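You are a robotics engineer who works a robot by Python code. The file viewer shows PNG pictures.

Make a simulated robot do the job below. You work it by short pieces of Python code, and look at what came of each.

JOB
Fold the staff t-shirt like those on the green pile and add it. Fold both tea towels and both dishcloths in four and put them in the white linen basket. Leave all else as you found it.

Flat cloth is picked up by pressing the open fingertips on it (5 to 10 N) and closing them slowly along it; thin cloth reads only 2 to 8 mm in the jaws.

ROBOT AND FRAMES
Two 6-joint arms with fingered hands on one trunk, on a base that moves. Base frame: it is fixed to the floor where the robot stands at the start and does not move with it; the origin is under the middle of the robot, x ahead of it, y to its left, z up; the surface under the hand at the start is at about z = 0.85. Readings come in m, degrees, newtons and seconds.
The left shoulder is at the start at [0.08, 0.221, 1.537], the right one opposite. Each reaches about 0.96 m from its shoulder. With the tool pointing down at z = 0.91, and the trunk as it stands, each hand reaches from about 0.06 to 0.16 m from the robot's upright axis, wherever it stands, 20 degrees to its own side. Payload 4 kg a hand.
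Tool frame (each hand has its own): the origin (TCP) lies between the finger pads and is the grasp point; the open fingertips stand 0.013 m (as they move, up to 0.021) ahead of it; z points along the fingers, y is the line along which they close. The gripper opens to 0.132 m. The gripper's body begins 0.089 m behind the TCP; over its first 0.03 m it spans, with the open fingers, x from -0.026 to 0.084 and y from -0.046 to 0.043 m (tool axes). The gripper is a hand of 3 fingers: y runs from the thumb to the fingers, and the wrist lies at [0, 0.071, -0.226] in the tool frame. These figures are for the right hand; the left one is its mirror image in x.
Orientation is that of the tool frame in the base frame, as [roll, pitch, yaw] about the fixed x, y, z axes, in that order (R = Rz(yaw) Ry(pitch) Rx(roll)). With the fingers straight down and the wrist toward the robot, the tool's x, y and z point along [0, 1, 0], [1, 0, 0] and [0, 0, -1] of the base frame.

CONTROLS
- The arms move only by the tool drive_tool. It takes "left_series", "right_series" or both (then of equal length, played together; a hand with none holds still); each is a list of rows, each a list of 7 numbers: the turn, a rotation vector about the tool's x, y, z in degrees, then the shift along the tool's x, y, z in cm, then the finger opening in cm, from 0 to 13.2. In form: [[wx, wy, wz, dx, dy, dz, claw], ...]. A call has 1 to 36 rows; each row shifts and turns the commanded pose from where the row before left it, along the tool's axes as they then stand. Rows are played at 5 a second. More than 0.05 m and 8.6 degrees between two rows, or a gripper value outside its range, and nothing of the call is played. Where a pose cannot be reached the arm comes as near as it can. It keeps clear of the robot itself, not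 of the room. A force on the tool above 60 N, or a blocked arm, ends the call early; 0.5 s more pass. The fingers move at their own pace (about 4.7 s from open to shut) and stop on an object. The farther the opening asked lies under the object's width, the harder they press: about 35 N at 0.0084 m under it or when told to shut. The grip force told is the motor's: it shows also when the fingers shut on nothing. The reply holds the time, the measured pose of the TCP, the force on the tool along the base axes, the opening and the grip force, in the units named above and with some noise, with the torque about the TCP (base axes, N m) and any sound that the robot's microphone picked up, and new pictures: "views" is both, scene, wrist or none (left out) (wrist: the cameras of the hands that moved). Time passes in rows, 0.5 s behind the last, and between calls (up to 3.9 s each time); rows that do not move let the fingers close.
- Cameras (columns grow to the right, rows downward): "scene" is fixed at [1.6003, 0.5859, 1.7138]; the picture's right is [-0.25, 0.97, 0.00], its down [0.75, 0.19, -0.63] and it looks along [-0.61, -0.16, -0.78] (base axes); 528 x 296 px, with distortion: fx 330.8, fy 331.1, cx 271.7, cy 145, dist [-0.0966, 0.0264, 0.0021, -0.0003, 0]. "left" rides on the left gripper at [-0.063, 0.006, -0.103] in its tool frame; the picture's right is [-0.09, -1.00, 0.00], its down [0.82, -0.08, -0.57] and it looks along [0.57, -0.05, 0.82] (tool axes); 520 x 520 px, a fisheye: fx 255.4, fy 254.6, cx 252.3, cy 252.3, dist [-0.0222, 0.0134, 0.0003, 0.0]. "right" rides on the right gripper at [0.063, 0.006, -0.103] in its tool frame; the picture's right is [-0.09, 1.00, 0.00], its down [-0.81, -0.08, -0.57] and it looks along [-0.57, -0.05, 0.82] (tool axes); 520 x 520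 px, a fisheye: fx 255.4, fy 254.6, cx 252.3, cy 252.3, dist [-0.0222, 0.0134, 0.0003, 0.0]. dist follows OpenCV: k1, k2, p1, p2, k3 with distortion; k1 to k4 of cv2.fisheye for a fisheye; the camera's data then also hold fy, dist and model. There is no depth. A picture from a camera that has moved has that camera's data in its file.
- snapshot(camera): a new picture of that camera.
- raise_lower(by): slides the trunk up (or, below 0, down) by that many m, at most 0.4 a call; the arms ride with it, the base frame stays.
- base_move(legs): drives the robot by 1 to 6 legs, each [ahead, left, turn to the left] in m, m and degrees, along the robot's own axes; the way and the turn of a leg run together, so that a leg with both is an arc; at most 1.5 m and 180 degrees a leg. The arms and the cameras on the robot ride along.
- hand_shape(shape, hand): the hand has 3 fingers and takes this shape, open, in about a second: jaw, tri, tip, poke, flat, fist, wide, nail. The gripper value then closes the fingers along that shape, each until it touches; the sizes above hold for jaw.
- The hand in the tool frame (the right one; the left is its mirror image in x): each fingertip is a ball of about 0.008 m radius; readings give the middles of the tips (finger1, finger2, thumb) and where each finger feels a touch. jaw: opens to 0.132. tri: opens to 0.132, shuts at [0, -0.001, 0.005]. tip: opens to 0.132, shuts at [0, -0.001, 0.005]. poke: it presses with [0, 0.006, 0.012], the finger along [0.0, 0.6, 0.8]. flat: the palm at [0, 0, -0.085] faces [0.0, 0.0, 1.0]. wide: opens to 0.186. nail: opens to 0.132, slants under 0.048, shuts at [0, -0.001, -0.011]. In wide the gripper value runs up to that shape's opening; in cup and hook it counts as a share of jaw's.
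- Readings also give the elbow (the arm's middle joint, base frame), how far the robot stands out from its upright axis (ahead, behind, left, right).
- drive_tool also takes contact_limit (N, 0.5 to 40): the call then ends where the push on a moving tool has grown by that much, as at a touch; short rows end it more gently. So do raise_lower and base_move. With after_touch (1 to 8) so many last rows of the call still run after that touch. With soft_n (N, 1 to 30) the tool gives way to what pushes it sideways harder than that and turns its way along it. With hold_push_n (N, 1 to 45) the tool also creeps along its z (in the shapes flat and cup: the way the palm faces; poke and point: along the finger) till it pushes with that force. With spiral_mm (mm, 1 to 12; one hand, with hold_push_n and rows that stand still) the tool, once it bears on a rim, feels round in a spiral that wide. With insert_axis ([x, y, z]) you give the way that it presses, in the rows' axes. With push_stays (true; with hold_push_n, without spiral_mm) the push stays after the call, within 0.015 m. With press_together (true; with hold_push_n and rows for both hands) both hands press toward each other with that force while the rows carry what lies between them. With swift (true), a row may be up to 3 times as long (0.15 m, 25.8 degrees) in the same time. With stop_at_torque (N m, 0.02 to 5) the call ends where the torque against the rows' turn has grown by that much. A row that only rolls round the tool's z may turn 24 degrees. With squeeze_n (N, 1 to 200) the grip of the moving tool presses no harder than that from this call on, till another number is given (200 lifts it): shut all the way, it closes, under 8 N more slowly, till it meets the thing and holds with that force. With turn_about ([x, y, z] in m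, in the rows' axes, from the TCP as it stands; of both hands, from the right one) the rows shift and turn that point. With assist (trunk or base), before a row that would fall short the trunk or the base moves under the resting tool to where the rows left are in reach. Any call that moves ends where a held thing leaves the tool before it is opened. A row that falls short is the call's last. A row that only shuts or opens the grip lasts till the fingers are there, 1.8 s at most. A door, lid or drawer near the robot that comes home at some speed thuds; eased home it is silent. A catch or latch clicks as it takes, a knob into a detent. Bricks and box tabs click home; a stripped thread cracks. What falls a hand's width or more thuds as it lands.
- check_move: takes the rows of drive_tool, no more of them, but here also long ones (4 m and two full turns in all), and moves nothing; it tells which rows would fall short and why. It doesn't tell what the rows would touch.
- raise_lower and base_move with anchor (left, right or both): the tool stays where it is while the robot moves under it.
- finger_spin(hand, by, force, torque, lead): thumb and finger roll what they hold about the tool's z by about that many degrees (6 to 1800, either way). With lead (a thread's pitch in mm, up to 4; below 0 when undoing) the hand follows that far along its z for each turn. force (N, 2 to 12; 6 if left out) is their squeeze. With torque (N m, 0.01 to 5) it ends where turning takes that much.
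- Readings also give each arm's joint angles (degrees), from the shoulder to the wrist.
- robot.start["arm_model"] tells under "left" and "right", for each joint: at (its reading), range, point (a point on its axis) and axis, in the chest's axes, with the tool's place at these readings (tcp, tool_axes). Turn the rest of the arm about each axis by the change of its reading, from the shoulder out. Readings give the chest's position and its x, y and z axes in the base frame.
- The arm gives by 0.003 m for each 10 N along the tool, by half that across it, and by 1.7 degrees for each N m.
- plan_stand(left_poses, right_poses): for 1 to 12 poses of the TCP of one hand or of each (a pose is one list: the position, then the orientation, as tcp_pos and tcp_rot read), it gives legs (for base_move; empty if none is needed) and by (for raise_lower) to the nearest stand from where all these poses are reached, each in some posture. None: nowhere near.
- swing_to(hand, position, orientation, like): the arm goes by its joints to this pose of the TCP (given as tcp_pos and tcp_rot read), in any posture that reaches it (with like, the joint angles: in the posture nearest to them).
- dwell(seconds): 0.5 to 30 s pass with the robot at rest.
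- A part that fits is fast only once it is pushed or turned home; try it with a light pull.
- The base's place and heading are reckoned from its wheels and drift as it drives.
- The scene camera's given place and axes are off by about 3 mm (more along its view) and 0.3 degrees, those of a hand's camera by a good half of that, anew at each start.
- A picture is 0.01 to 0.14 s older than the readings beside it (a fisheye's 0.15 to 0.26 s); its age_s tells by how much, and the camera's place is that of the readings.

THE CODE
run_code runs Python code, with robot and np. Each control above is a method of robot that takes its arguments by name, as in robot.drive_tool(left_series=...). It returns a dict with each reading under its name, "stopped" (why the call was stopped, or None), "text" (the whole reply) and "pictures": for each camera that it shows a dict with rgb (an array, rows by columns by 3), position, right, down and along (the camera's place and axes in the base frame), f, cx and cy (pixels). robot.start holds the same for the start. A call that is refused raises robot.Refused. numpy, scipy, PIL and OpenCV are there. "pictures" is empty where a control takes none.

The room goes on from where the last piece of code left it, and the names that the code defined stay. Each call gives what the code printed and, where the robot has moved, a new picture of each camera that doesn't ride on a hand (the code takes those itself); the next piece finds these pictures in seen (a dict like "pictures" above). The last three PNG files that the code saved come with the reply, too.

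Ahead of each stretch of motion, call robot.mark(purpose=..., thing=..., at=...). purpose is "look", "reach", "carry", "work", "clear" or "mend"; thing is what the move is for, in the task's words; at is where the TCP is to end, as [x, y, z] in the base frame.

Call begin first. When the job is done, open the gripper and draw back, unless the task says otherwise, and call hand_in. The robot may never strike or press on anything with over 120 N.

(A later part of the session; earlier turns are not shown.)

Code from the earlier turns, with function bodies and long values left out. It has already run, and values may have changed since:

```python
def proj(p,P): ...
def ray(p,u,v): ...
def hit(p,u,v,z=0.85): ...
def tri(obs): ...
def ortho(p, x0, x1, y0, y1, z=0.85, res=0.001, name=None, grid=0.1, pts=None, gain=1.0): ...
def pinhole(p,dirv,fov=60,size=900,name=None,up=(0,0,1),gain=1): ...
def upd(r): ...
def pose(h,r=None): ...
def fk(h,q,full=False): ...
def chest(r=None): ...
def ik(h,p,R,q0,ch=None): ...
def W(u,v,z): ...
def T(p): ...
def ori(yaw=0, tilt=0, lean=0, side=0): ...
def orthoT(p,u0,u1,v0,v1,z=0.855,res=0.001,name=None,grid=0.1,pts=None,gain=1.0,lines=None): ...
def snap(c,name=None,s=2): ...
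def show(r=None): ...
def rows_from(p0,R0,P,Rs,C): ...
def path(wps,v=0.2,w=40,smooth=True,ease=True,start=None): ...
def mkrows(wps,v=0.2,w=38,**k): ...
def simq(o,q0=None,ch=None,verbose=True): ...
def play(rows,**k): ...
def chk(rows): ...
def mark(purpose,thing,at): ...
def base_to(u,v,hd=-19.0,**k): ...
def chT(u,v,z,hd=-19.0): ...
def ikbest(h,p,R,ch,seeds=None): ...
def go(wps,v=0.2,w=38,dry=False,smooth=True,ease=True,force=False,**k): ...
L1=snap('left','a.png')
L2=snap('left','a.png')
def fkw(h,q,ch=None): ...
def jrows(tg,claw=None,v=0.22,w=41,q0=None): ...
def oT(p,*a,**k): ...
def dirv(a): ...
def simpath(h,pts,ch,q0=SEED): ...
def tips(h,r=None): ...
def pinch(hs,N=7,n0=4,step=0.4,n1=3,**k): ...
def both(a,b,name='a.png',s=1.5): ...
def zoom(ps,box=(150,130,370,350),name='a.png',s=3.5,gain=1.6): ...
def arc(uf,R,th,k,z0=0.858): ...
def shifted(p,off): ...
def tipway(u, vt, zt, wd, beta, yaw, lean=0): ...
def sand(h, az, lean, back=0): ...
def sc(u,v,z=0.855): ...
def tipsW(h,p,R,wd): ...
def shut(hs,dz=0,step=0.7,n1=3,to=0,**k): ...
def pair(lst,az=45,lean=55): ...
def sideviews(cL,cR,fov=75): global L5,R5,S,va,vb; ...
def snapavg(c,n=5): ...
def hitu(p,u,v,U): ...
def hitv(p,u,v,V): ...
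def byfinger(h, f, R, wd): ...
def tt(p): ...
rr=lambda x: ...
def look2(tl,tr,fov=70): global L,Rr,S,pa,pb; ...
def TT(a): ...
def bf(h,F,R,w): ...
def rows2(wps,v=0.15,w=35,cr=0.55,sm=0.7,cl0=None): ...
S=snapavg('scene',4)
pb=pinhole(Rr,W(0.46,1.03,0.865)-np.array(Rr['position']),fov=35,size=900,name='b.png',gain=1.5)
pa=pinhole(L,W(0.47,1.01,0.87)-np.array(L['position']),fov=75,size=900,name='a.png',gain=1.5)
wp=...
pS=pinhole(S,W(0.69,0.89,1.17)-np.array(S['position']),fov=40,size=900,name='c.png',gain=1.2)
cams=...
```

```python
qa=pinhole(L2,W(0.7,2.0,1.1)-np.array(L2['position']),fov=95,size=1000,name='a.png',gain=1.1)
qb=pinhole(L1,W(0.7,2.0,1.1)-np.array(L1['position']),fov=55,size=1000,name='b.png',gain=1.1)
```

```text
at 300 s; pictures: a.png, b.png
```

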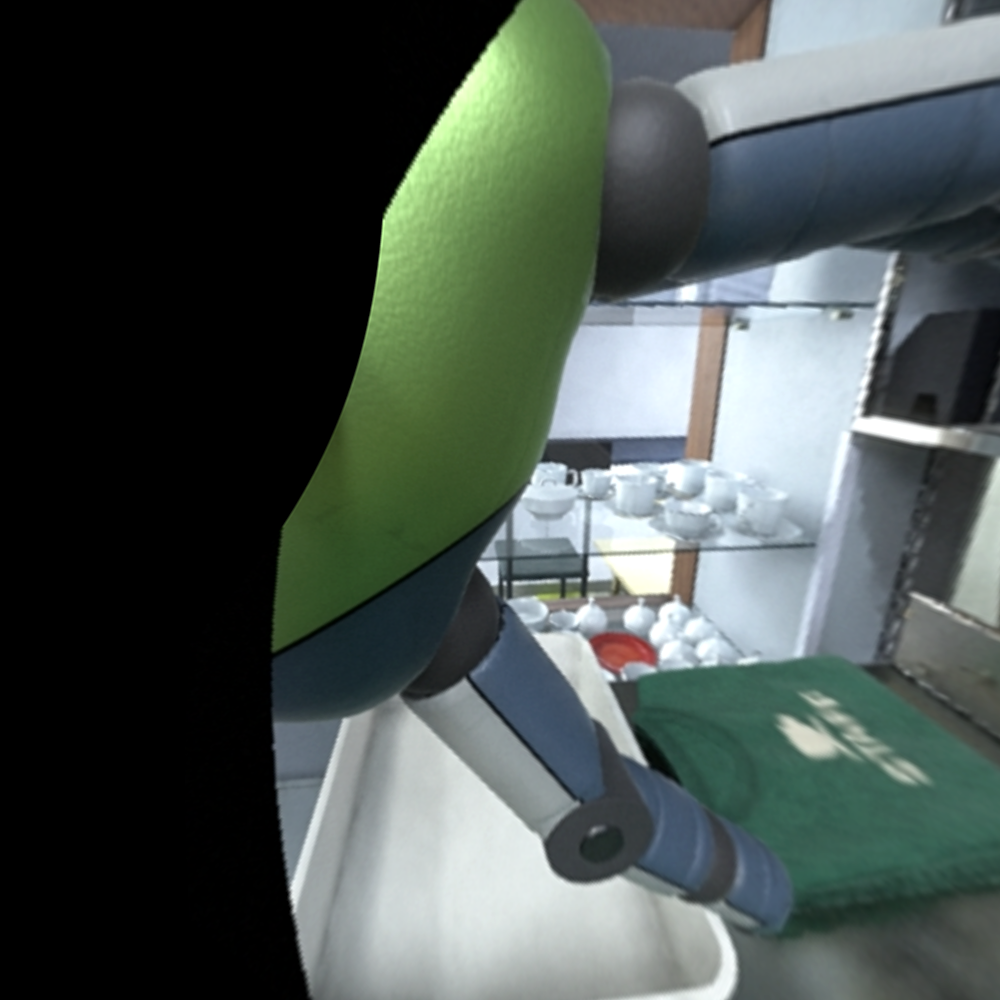

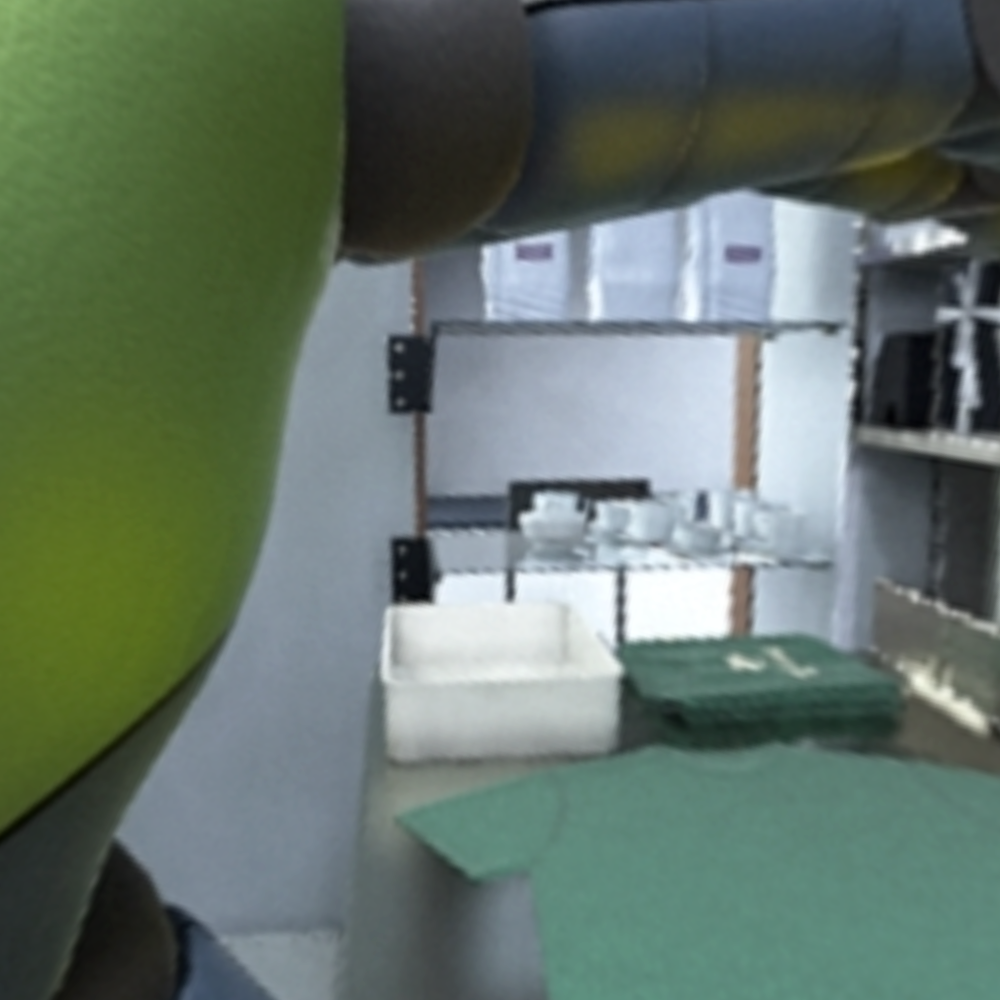

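```python
for obs in ([(qa,550,500),(qb,553,527)],[(qa,688,518),(qb,700,537)],[(qa,815,545),(qb,835,565)],[(qa,850,430),(qb,855,435)],[(qa,825,657),(qb,815,636)],[(qa,635,678),(qb,620,645)]):
    p,e=tri(obs); print(tt(p),e)
```

```text
[0.841 2.31  1.004] [array([-0.4,  0.1]), array([ 0.4, -0.1])]
[1.105 2.174 1.   ] [array([ 0.5, -0.5]), array([-0.5,  0.5])]
[1.359 2.129 0.949] [array([ 0.3, -0.3]), array([-0.2,  0.4])]
[1.389 2.137 1.19 ] [array([ 2. , -4.3]), array([-1.2,  4.4])]
[1.206 1.885 0.873] [array([ 5.8, -4.1]), array([-4.6,  4.5])]
[0.872 1.834 0.889] [array([ 0.1, -0. ]), array([-0.1,  0.1])]
at 300 s; pictures: none, as the robot has not moved
```

```python
mark('carry','staff t-shirt',W(0.945,1.68,1.33))
r=base_to(0.19,1.68)
L=snap('left'); Rr=snap('right')
pa=pinhole(L,W(1.0,1.70,0.9)-np.array(L['position']),fov=80,size=900,name='a.png',gain=1.3)
pb=pinhole(Rr,W(1.0,1.70,0.9)-np.array(Rr['position']),fov=80,size=900,name='b.png',gain=1.3)
```

```text
t 304.8 stopped: None base [0.7315, 1.5292, -18.9] T [0.194 1.684] chest z 1.4789
  left [0.9486 1.7766 1.3288] [-119.9, 0.2, -149.2] F [2.1, 0.4, -3.0] w 0.013 f 35.1 q [2.4, 29.9, 0.0, 103.9, 60.8, -49.9, 139.8]
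  right [0.9504 1.5924 1.3289] [-120.3, 0.0, -68.8] F [0.7, 2.2, -4.2] w 0.018 f 34.8 q [2.3, 30.3, 0.0, 103.5, 60.2, -50.0, 140.4]
at 305 s; pictures: scene, a.png, b.png
```

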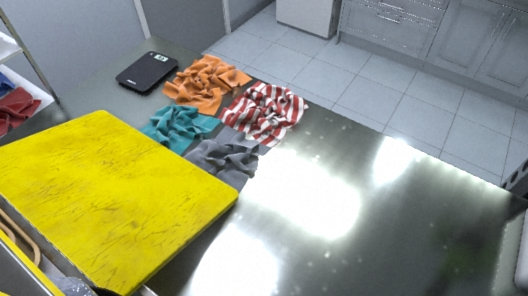

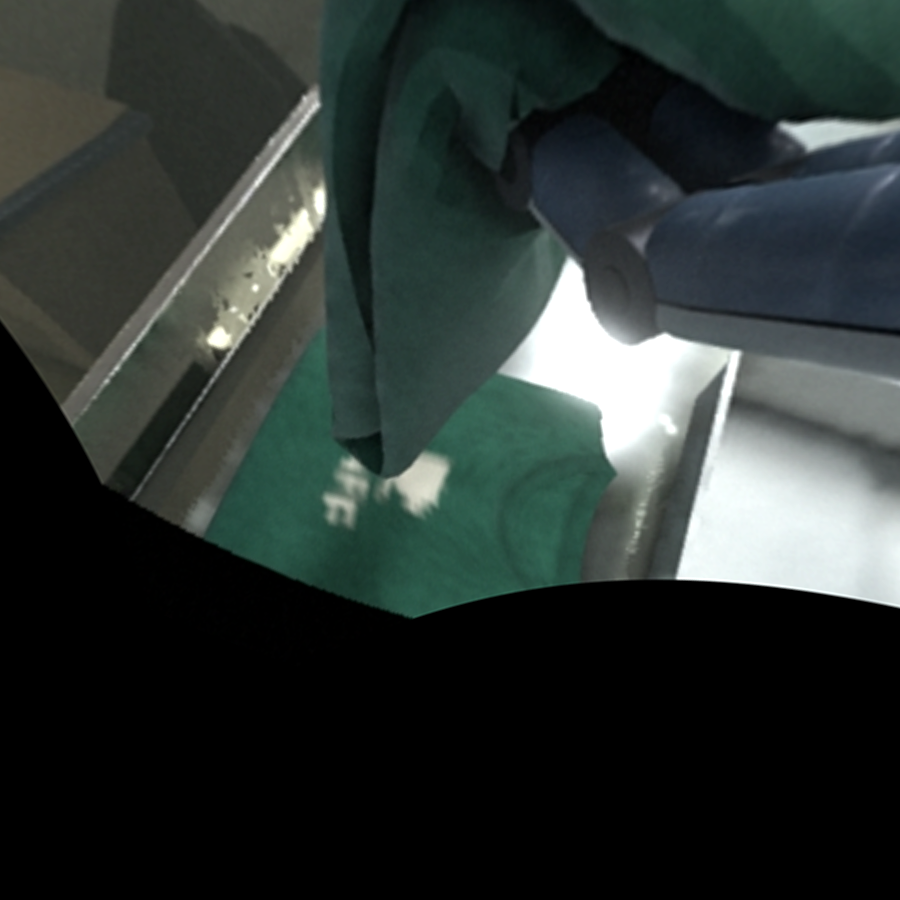

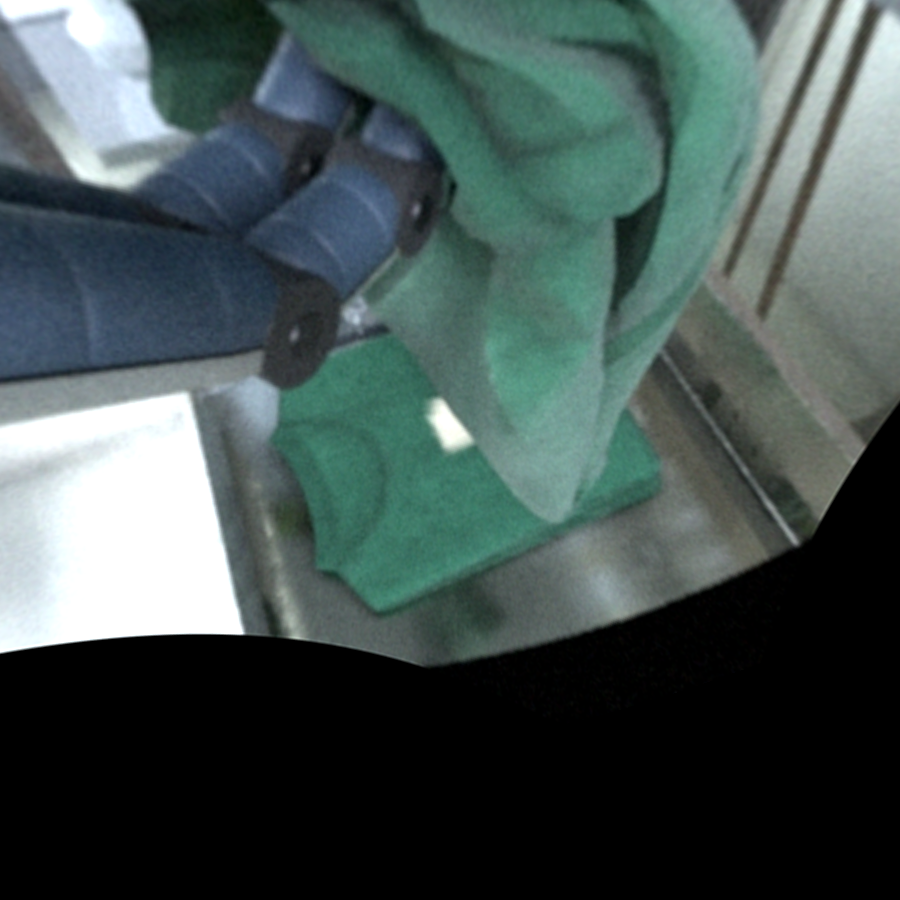

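```python
p,e=tri([(pa,615,474),(pb,318,568)]); print('collar pt R',tt(p),e)
p,e=tri([(pa,598,405),(pb,375,608)]); print('corner R',tt(p),e)
orthoT(L,0.7,1.35,1.4,2.0,z=0.895,res=0.0008,name='a.png',grid=0.05,gain=1.4)
orthoT(Rr,0.7,1.35,1.4,2.0,z=0.895,res=0.0008,name='b.png',grid=0.05,gain=1.2)
```

```text
collar pt R [0.843 1.643 0.865] [array([-0.7, -0.2]), array([-0.8,  0.2])]
corner R [0.885 1.584 0.882] [array([-0.7, -0.2]), array([-0.8,  0.3])]
at 305 s; pictures: a.png, b.png
```

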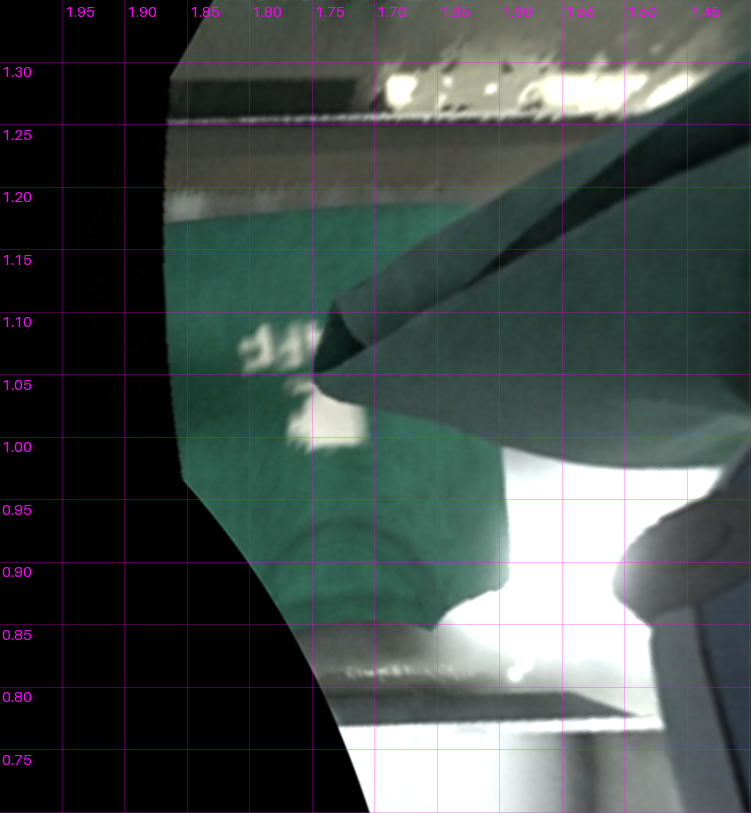

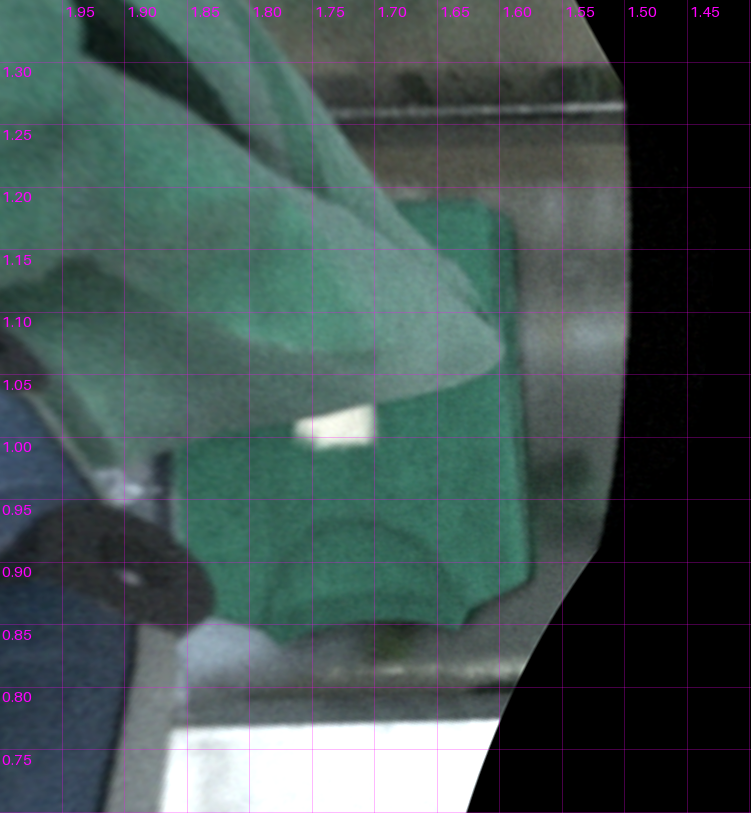

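```python
wp={'left':[(W(1.05,1.822,1.315),sand('left',-36,60),0),(W(1.13,1.843,1.285),sand('left',-32,60),0)],
    'right':[(W(1.05,1.637,1.315),sand('right',38,60),0),(W(1.135,1.658,1.285),sand('right',36,60),0)]}
mark('carry','staff t-shirt',W(1.132,1.75,1.19))
r=go(wp,v=0.13)
r=upd(robot.raise_lower(by=-0.095)); show(r)
L=snap('left'); Rr=snap('right')
pa=pinhole(L,W(1.15,1.75,0.95)-np.array(L['position']),fov=90,size=900,name='a.png',gain=1.3)
pb=pinhole(Rr,W(1.15,1.72,0.95)-np.array(Rr['position']),fov=90,size=900,name='b.png',gain=1.3)
```

```text
t 308.4 stopped: None base [0.7316, 1.5292, -18.9] T [0.194 1.684] chest z 1.4789
  left [1.1298 1.8432 1.2865] [-119.9, 0.2, -140.9] F [2.1, -0.1, -4.0] w 0.013 f 34.9 q [5.3, 51.8, 0.0, 55.3, 84.4, -36.8, 104.4]
  right [1.1353 1.6577 1.2844] [-120.1, -0.3, -72.9] F [1.2, 1.9, -3.4] w 0.018 f 35.3 q [-5.0, 55.1, 0.0, 48.6, 86.6, -30.6, 99.6]
   ["left joints allow a turn about the tool's z of: [60.0, -20.0]", "right joints allow a turn about the tool's z of: [20.0, -40.0]"]
t 310.4 stopped: None base [0.7316, 1.5292, -18.9] T [0.194 1.684] chest z 1.3842
  left [1.1296 1.8428 1.192 ] [-119.9, 0.3, -140.9] F [2.2, 0.3, -3.5] w 0.013 f 34.7 q [5.2, 51.9, 0.0, 55.1, 84.5, -36.8, 104.2]
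  right [1.1348 1.6578 1.1913] [-120.1, -0.3, -72.8] F [0.9, 2.8, -3.8] w 0.018 f 35.2 q [-5.0, 55.2, 0.0, 48.6, 86.5, -30.6, 99.7]
at 311 s; pictures: scene, a.png, b.png
```

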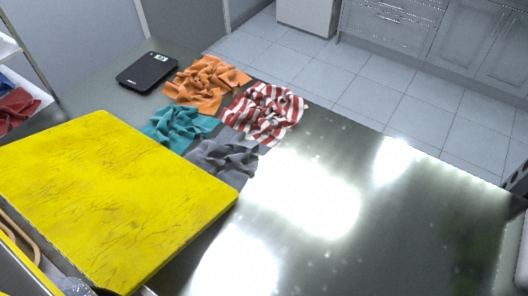

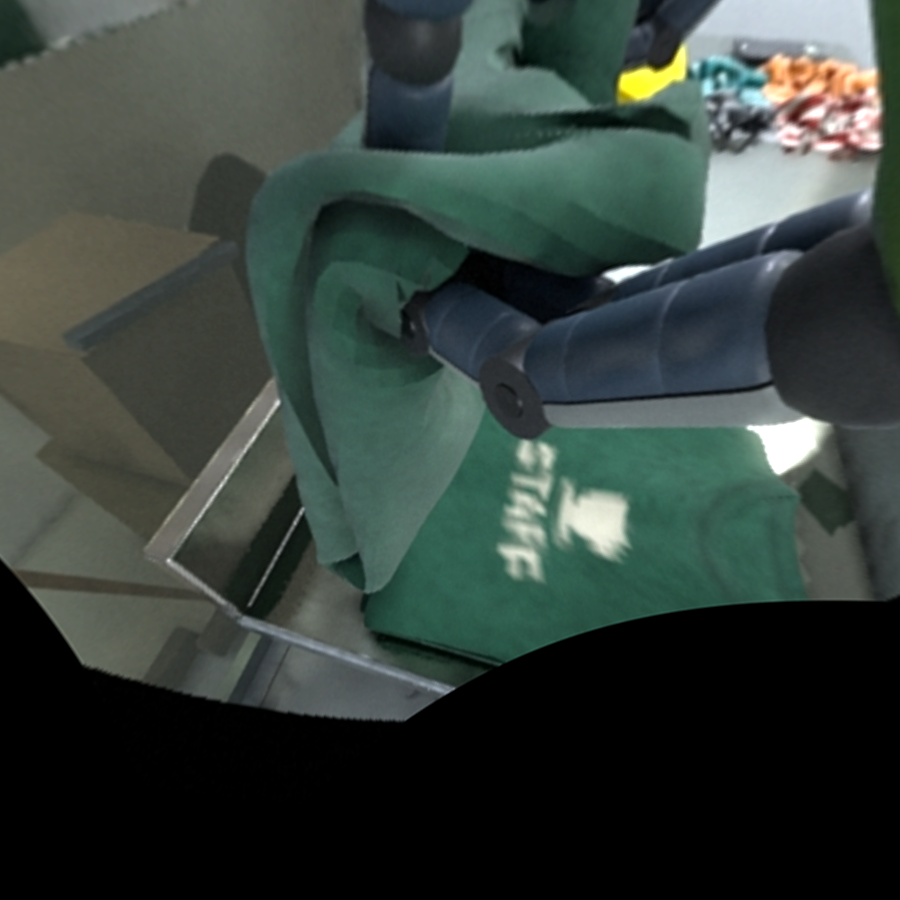

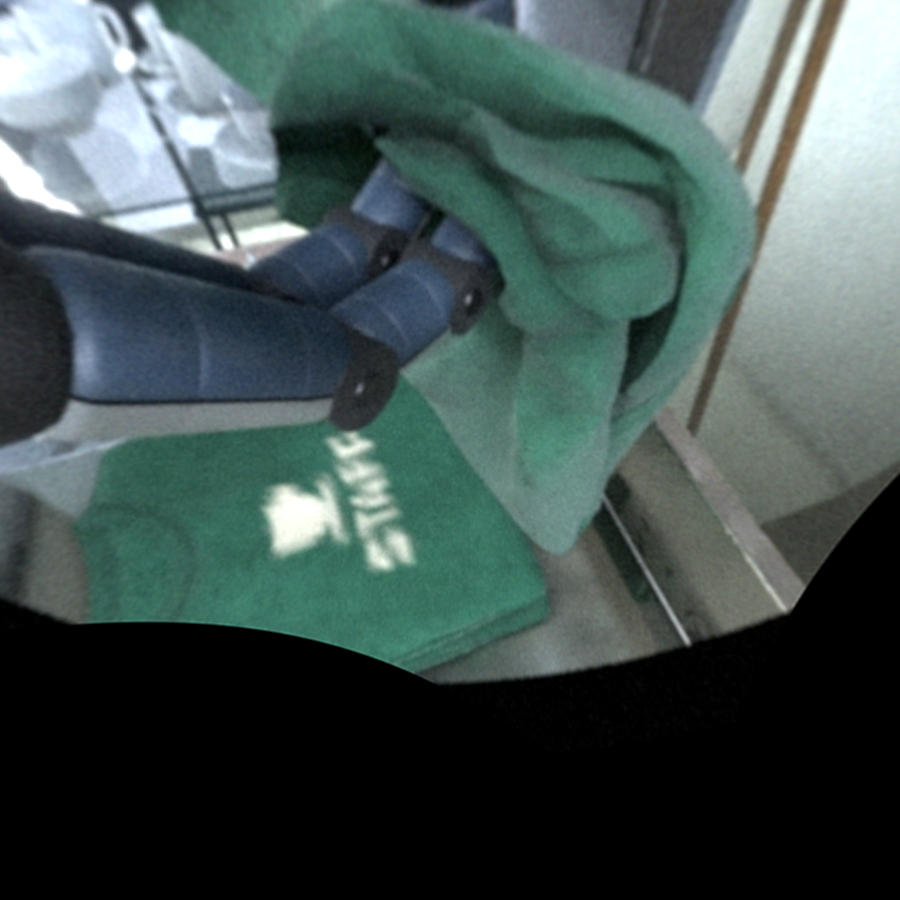

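```python
print('pile far-left',tt(hit(pa,367,622,0.887)),tt(hit(pa,365,598,0.889)),'left edge',tt(hit(pa,500,662,0.887)))
print('pile far-right',tt(hit(pb,545,590,0.889)),tt(hit(pb,395,660,0.889)))
for z in (0.915,0.93,0.945):
    print(z,'L',tt(hit(pa,372,590,z)),tt(hit(pa,320,562,z+0.03)),'R',tt(hit(pb,558,552,z)))
p,e=tri([(pa,372,590),(pb,400,378)]); print(tt(p),e)
p,e=tri([(pa,484,415),(pb,558,552)]); print(tt(p),e)
```

```text
pile far-left [1.173 1.878 0.887] [1.181 1.862 0.889] left edge [1.071 1.873 0.887]
pile far-right [1.192 1.615 0.889] [1.072 1.602 0.889]
0.915 L [1.172 1.862 0.915] [1.205 1.863 0.945] R [1.206 1.633 0.915]
0.93 L [1.168 1.865 0.93 ] [1.199 1.867 0.96 ] R [1.201 1.629 0.93 ]
0.945 L [1.164 1.869 0.945] [1.193 1.871 0.975] R [1.196 1.625 0.945]
[1.158 1.855 0.893] [array([24.7,  6.6]), array([17.1, -9. ])]
[1.18  1.642 0.887] [array([-28. , -17.1]), array([-42.7,  10.2])]
at 311 s; pictures: none, as the robot has not moved
```

```python
pts=[(1.120,1.838,1.160,33,60),(1.085,1.836,1.108,35,58),(1.020,1.833,1.040,40,54),(0.962,1.830,0.980,45,50),(0.925,1.828,0.940,48,47)]
wp={'left':[(W(u,v,z),sand('left',-a,l),0) for u,v,z,a,l in pts],
    'right':[(W(u-0.003+0.003*i,v-0.186,z),sand('right',a+3+2*i,l),0) for i,(u,v,z,a,l) in enumerate(pts)]}
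mark('carry','staff t-shirt',W(0.93,1.735,0.94))
r=go(wp,v=0.11)
L=snap('left'); Rr=snap('right')
pa=pinhole(L,W(1.0,1.78,0.9)-np.array(L['position']),fov=100,size=900,name='a.png',gain=1.3)
pb=pinhole(Rr,W(1.0,1.68,0.9)-np.array(Rr['position']),fov=100,size=900,name='b.png',gain=1.3)
```

```text
t 315.3 stopped: None base [0.7316, 1.5292, -18.9] T [0.194 1.684] chest z 1.3842
  left [0.9242 1.8274 0.9394] [-132.9, -0.3, -157.3] F [2.0, 0.6, -1.6] w 0.013 f 35.3 q [9.3, 20.6, 0.0, 75.1, 83.2, -58.2, 98.6]
  right [0.9339 1.6438 0.9399] [-133.0, 0.2, -50.2] F [0.3, 1.1, -3.0] w 0.0173 f 34.3 q [0.2, 26.6, 0.0, 66.0, 85.1, -59.2, 94.8]
   ["left joints allow a turn about the tool's z of: [300.0, -50.0]", "right joints allow a turn about the tool's z of: [50.0, -300.0]"]
at 316 s; pictures: scene, a.png, b.png
```

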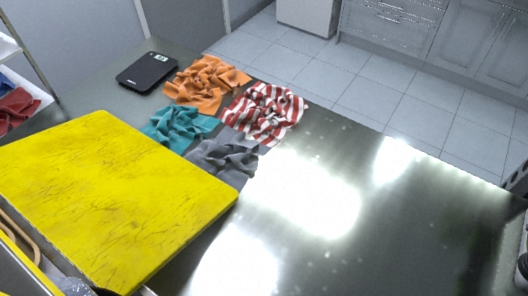

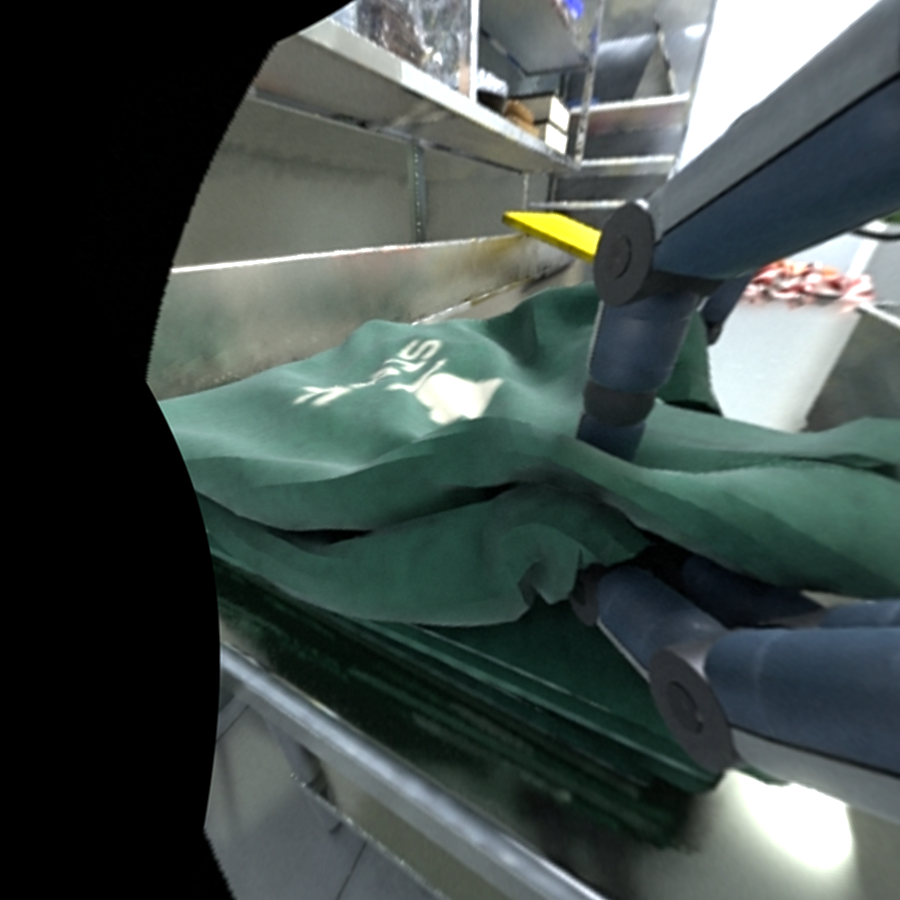

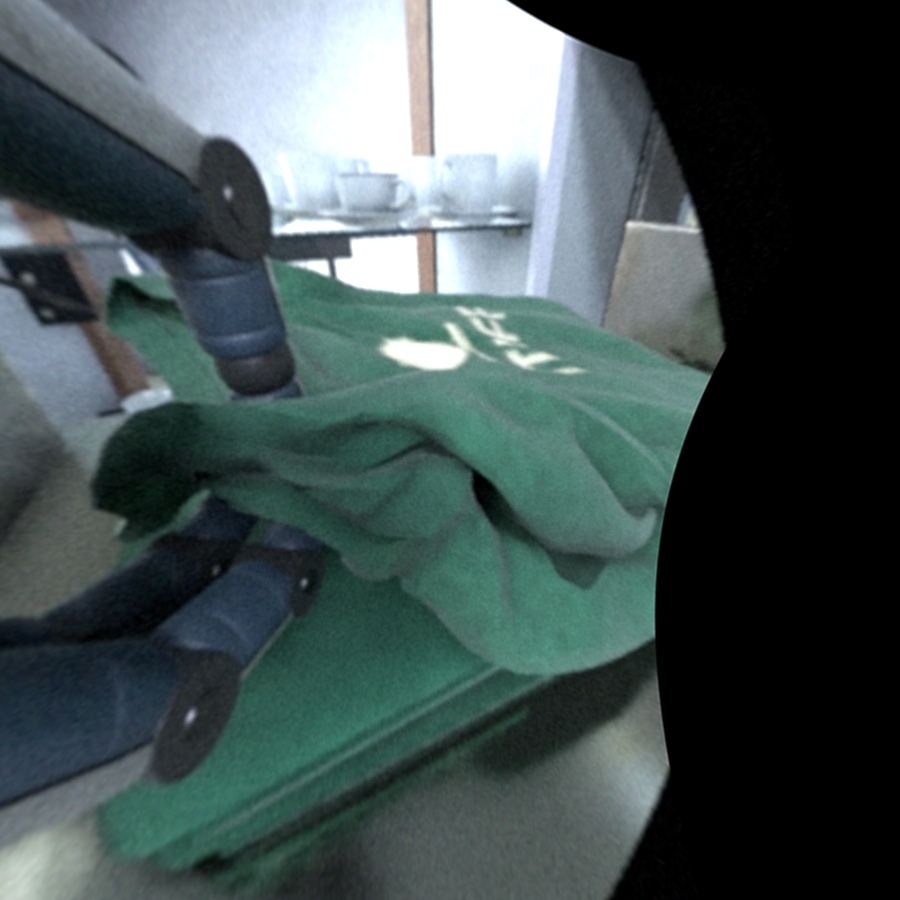

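```python
p,e=tri([(pa,462,398),(pb,425,352)]); print('cup',tt(p),e)
p,e=tri([(pa,305,398),(pb,478,312)]); print('F',tt(p),e)
p,e=tri([(pa,420,348),(pb,568,371)]); print('S',tt(p),e)
print('far right corner', [tt(hit(pa,372,322,z)) for z in (0.905,0.915,0.925)])
print('far left corner', [tt(hit(pb,540,297,z)) for z in (0.905,0.915,0.925)])
print('right bulge',[tt(hit(pb,545,673,z)) for z in (0.88,0.89)], 'pile R edge',tt(hit(pb,490,665,0.885)),tt(hit(pb,130,855,0.882)),tt(hit(pb,100,815,0.882)))
print('left',[tt(hit(pa,400,620,z)) for z in (0.89,0.90)],'pile L', tt(hit(pa,425,628,0.886)),tt(hit(pa,715,785,0.875)))
```

```text
cup [1.01  1.752 0.919] [array([-3.8, -4.3]), array([-3.6,  4.1])]
F [1.072 1.805 0.925] [array([-0.5, -0.9]), array([-0.3,  0.6])]
S [1.073 1.694 0.922] [array([-0.6, -1.1]), array([-1. ,  1.5])]
far right corner [array([1.2  , 1.594, 0.905]), array([1.172, 1.627, 0.915]), array([1.144, 1.661, 0.925])]
far left corner [array([1.189, 1.898, 0.905]), array([1.165, 1.862, 0.915]), array([1.14 , 1.827, 0.925])]
right bulge [array([0.994, 1.584, 0.88 ]), array([0.99 , 1.581, 0.89 ])] pile R edge [0.977 1.59  0.885] [0.885 1.585 0.882] [0.877 1.595 0.882]
left [array([0.971, 1.868, 0.89 ]), array([0.966, 1.873, 0.9  ])] pile L [0.963 1.865 0.886] [0.875 1.86  0.875]
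at 316 s; pictures: none, as the robot has not moved
```

```python
sl=sand('left',-48,47); sr=sand('right',59,47)
mark('carry','staff t-shirt',W(0.92,1.73,0.917))
r=go({'left':[(W(0.916,1.824,0.917),sl,0)],'right':[(W(0.925,1.638,0.919),sr,0)]},v=0.06)
fl=tips('left')[:2].mean(0); fr=tips('right')[:2].mean(0); print(fl,fr)
dl=np.array([-0.60,0.80,0]); dr=np.array([-0.45,-0.89,0])
wp={'left':[byfinger('left',fl,sl,2.9),byfinger('left',fl+dl*0.03,sl,3.6),byfinger('left',fl+dl*0.06+[0,0,-0.002],sl,3.8),byfinger('left',fl+dl*0.072+[0,0,0.02],sl,3.8)],
    'right':[byfinger('right',fr,sr,3.3),byfinger('right',fr+dr*0.035,sr,4.0),byfinger('right',fr+dr*0.07+[0,0,-0.002],sr,4.2),byfinger('right',fr+dr*0.09+[0,0,0.02],sr,4.2)]}
wp['left']+=[(W(0.885,1.875,1.03),sand('left',-42,38),4),(W(0.92,1.86,1.15),sand('left',-35,25),4)]
wp['right']+=[(W(0.895,1.565,1.03),sand('right',52,38),4),(W(0.92,1.58,1.15),sand('right',40,25),4)]
rws=rows2(wp,v=[0.06,0.07,0.07,0.1,0.2,0.2],cl0={'left':1.3,'right':1.7})
print(len(rws['left'])); print(chk(rws)['text'][:200])
print([tt(w[0]) for w in wp['left']])
```

```text
t 317.1 stopped: None base [0.7316, 1.5292, -18.9] T [0.194 1.684] chest z 1.3842
  left [0.9164 1.8238 0.9175] [-133.3, 0.2, -156.8] F [1.8, 0.8, -1.1] w 0.0127 f 35.3 q [8.8, 19.0, 0.0, 74.1, 84.2, -56.9, 95.4]
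  right [0.9248 1.6383 0.9188] [-132.9, 0.2, -50.2] F [0.7, 0.9, -2.5] w 0.0173 f 35.5 q [0.8, 25.3, 0.0, 64.5, 86.8, -59.6, 91.5]
   ["left joints allow a turn about the tool's z of: [300.0, -50.0]", "right joints allow a turn about the tool's z of: [50.0, -290.0]"]
[0.91312891 1.82755945 0.90677754] [0.92179317 1.63327223 0.90768698]
16
every row is in reach
left fingertips at the last pose, as now bent (base frame): [[1.48, 1.475, 1.142], [1.461, 1.46, 1.141], [1.478, 1.457, 1.153]]
right fingertips at the last pose, as now bent (base frame): [[1.378, 1.18, 1.142], [1.369, 1.202, 1.142], [1.39, 1.197, 1.154]]
every row is in reach
left fingertips at the last pose, as now bent (base frame): [[1.48, 1.475, 1.142], [1.461, 1.46, 1.141], [1.478, 1.457, 1.153]]
right fingertips at the last pose, as now bent (ba
[array([0.921, 1.818, 0.927]), array([0.905, 1.841, 0.929]), array([0.887, 1.864, 0.928]), array([0.88 , 1.874, 0.95 ]), array([0.885, 1.875, 1.03 ]), array([0.92, 1.86, 1.15])]
at 317 s; pictures: scene
```

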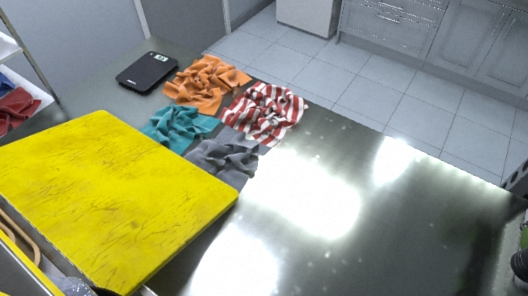

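```python
wp['left'][2]=byfinger('left',fl+dl*0.06+[0,0,-0.002],sand('left',-44,47),3.8)
wp['left'][3]=byfinger('left',fl+dl*0.072+[0,0,0.02],sand('left',-41,45),3.8)
wp['left'][4]=(W(0.885,1.875,1.03),sand('left',-38,37),4)
rws=rows2(wp,v=[0.06,0.06,0.06,0.09,0.18,0.18],cl0={'left':1.3,'right':1.7})
mark('clear','staff t-shirt',W(0.92,1.72,1.15))
r=play(rws); show(r)
L=snap('left'); Rr=snap('right')
orthoT(L,0.75,1.3,1.45,2.0,z=0.91,res=0.0007,name='a.png',grid=0.05,gain=1.4)
orthoT(Rr,0.75,1.3,1.45,2.0,z=0.91,res=0.0007,name='b.png',grid=0.05,gain=1.2)
both(L,Rr,'lr.png')
```

```text
t 321.9 stopped: None base [0.7315, 1.5292, -18.9] T [0.194 1.684] chest z 1.3842
  left [0.9194 1.8614 1.1499] [-154.9, -0.3, -143.9] F [1.6, 1.3, -1.0] w 0.0382 f 0.1 q [5.5, 35.9, 0.0, 101.0, 36.8, -80.4, 153.3]
  right [0.9194 1.5797 1.1496] [-154.9, 0.0, -69.0] F [0.4, 0.8, -1.7] w 0.0396 f 0.1 q [-1.6, 36.5, 0.0, 99.7, 35.0, -79.0, 154.0]
   ["left joints allow a turn about the tool's z of: [70.0, -20.0]", "right joints allow a turn about the tool's z of: [10.0, -70.0]"]
at 322 s; pictures: scene, a.png, b.png, lr.png
```

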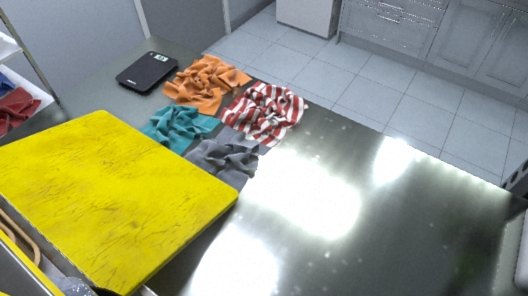

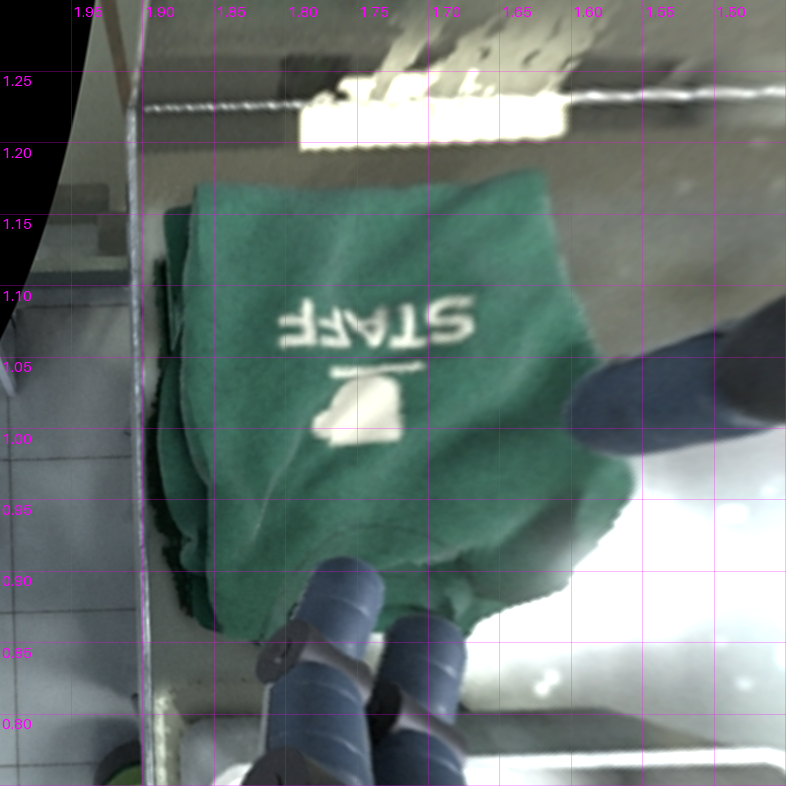

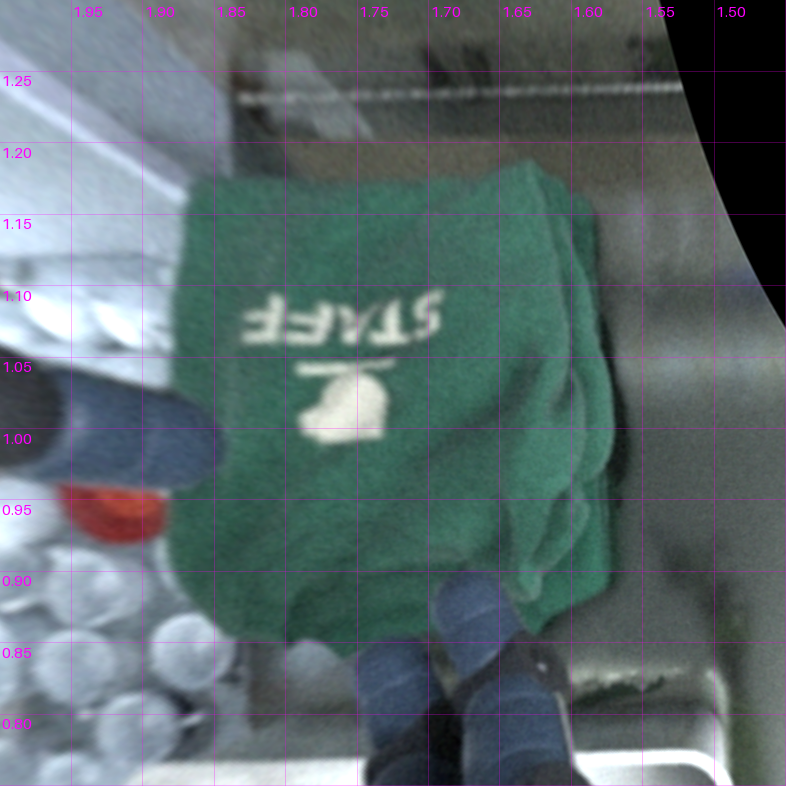

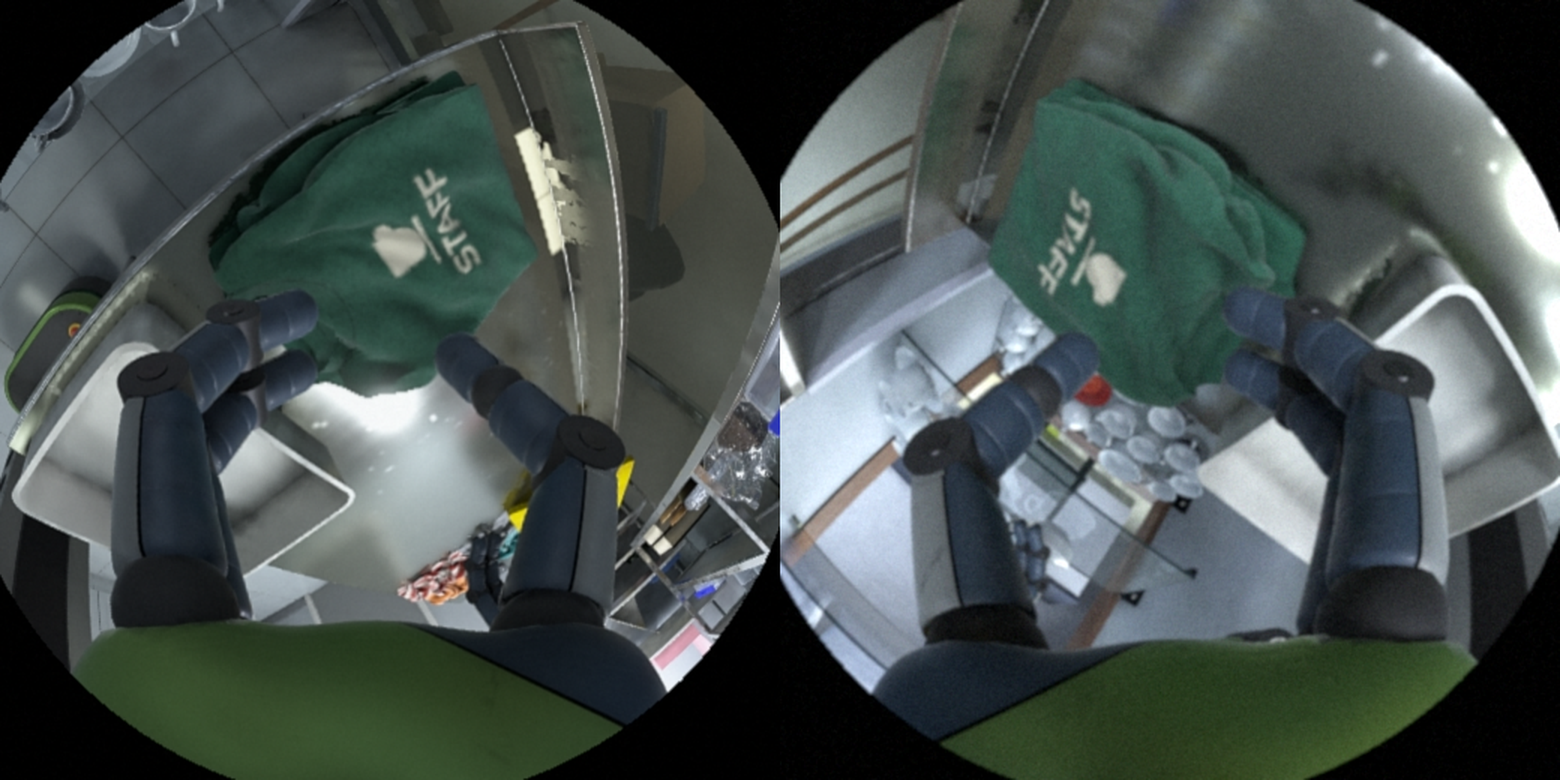

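```python
L=snapavg('left',3); Rr=snapavg('right',4)
pa=pinhole(L,W(0.98,1.68,0.92)-np.array(L['position']),fov=55,size=1000,name='a.png',gain=1.8)
pb=pinhole(Rr,W(0.98,1.68,0.92)-np.array(Rr['position']),fov=60,size=1000,name='b.png',gain=1.7)
print(tt(L['position']),tt(Rr['position']))
```

```text
[0.916 1.941 1.24 ] [0.921 1.5   1.239]
at 322 s; pictures: a.png, b.png
```

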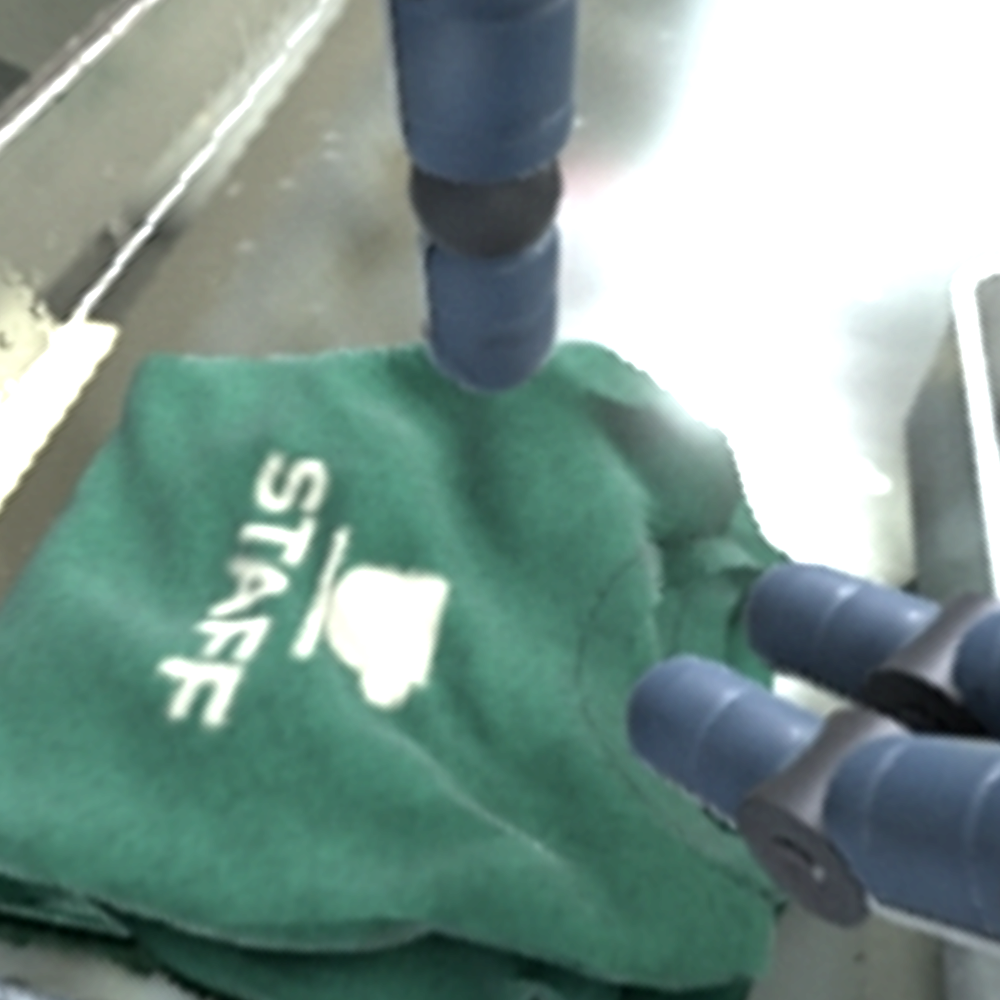

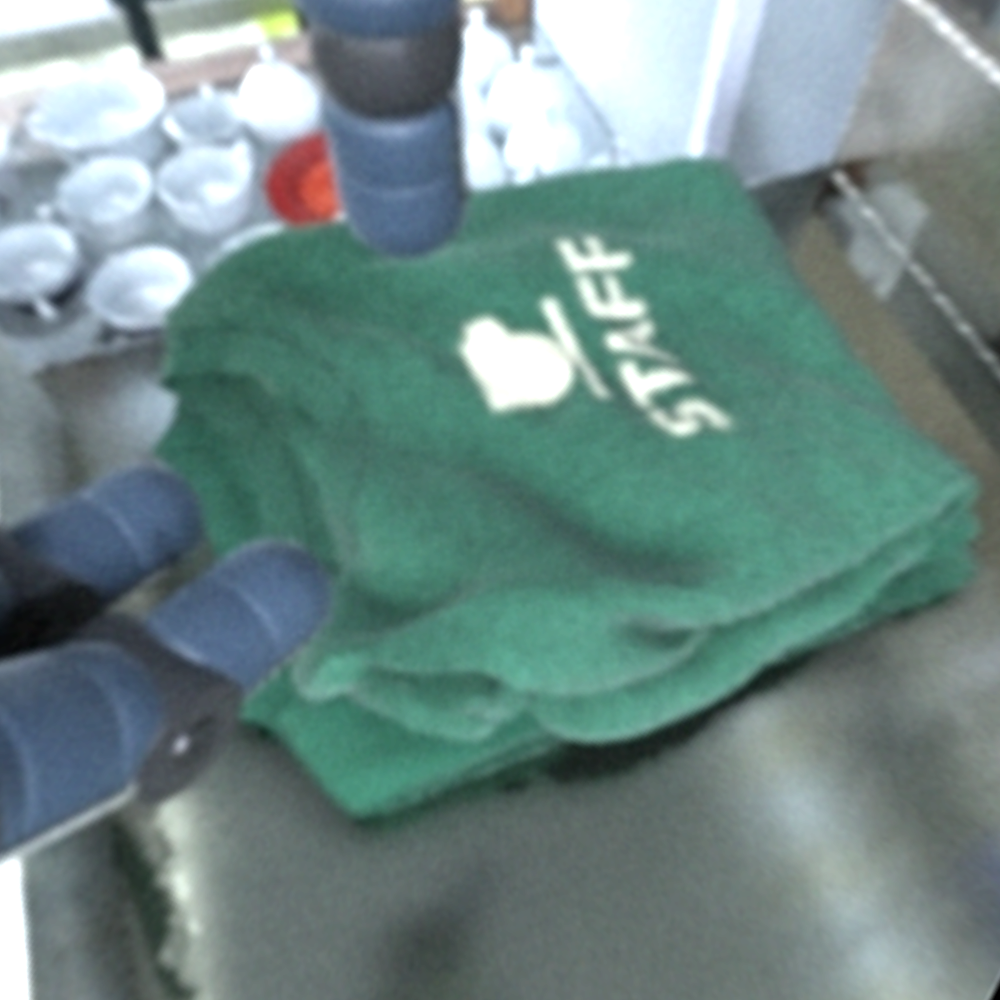

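```python
for a,b in [((590,345),(470,600)),((590,345),(450,668)),((722,437),(305,690)),((500,350),(560,590)),((150,356),(972,478)),((640,520),(345,560)),((770,965),(175,320)),((445,578),(495,410)),((275,458),(725,425))]:
    p,e=tri([(pa,*a),(pb,*b)]); print(a,b,tt(p),np.round(e,0).tolist())
```

```text
(590, 345) (470, 600) [0.952 1.621 0.963] [[5.0, 1.0], [6.0, -2.0]]
(590, 345) (450, 668) [0.947 1.605 0.949] [[21.0, 4.0], [26.0, -10.0]]
(722, 437) (305, 690) [0.887 1.622 0.924] [[7.0, 0.0], [8.0, -2.0]]
(500, 350) (560, 590) [0.989 1.62  0.951] [[12.0, 4.0], [14.0, -6.0]]
(150, 356) (972, 478) [1.177 1.627 0.918] [[-5.0, -4.0], [-6.0, 4.0]]
(640, 520) (345, 560) [0.915 1.674 0.917] [[10.0, 2.0], [10.0, -3.0]]
(770, 965) (175, 320) [0.855 1.839 0.909] [[-11.0, -2.0], [-7.0, 1.0]]
(445, 578) (495, 410) [0.992 1.726 0.92 ] [[-1.0, -0.0], [-1.0, 0.0]]
(275, 458) (725, 425) [1.085 1.683 0.924] [[-4.0, -2.0], [-4.0, 2.0]]
at 322 s; pictures: none, as the robot has not moved
```

```python
sp=sand('right',48,14)
wp={'right':[(W(0.958,1.632,1.02),sp,3.0),(W(0.957,1.640,0.972),sp,3.0),(W(0.948,1.634,0.942),sp,3.0),(W(0.938,1.624,0.927),sp,3.2)]}
rws=rows2(wp,v=[0.2,0.12,0.06,0.04])
print(len(rws['right'])); c=chk(rws)
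mark('work','staff t-shirt',W(0.938,1.624,0.927))
r=play(rws); show(r)
L=snap('left'); Rr=snap('right')
pa=pinhole(L,W(0.98,1.68,0.92)-np.array(L['position']),fov=55,size=900,name='a.png',gain=1.8)
pb=pinhole(Rr,W(0.96,1.65,0.92)-np.array(Rr['position']),fov=95,size=900,name='b.png',gain=1.5)
```

```text
12
every row is in reach
right fingertips at the last pose, as now bent (base frame): [[1.398, 1.207, 0.915], [1.387, 1.228, 0.915], [1.441, 1.244, 0.93]]
t 324.9 stopped: None base [0.7316, 1.5292, -18.9] T [0.194 1.684] chest z 1.3842
  left [0.9192 1.8616 1.1501] [-154.8, -0.3, -143.9] F [1.3, 0.5, -0.8] w 0.0382 f 0.0 q [5.5, 35.9, 0.0, 101.0, 36.8, -80.4, 153.3]
  right [0.9387 1.6236 0.9263] [-165.7, -0.1, -61.1] F [-0.6, 0.7, -0.2] w 0.0319 f 0.0 q [-6.8, 33.5, 0.0, 69.1, 37.2, -61.7, 133.2]
   ["right joints allow a turn about the tool's z of: [30.0, -90.0]"]
at 325 s; pictures: scene, a.png, b.png
```

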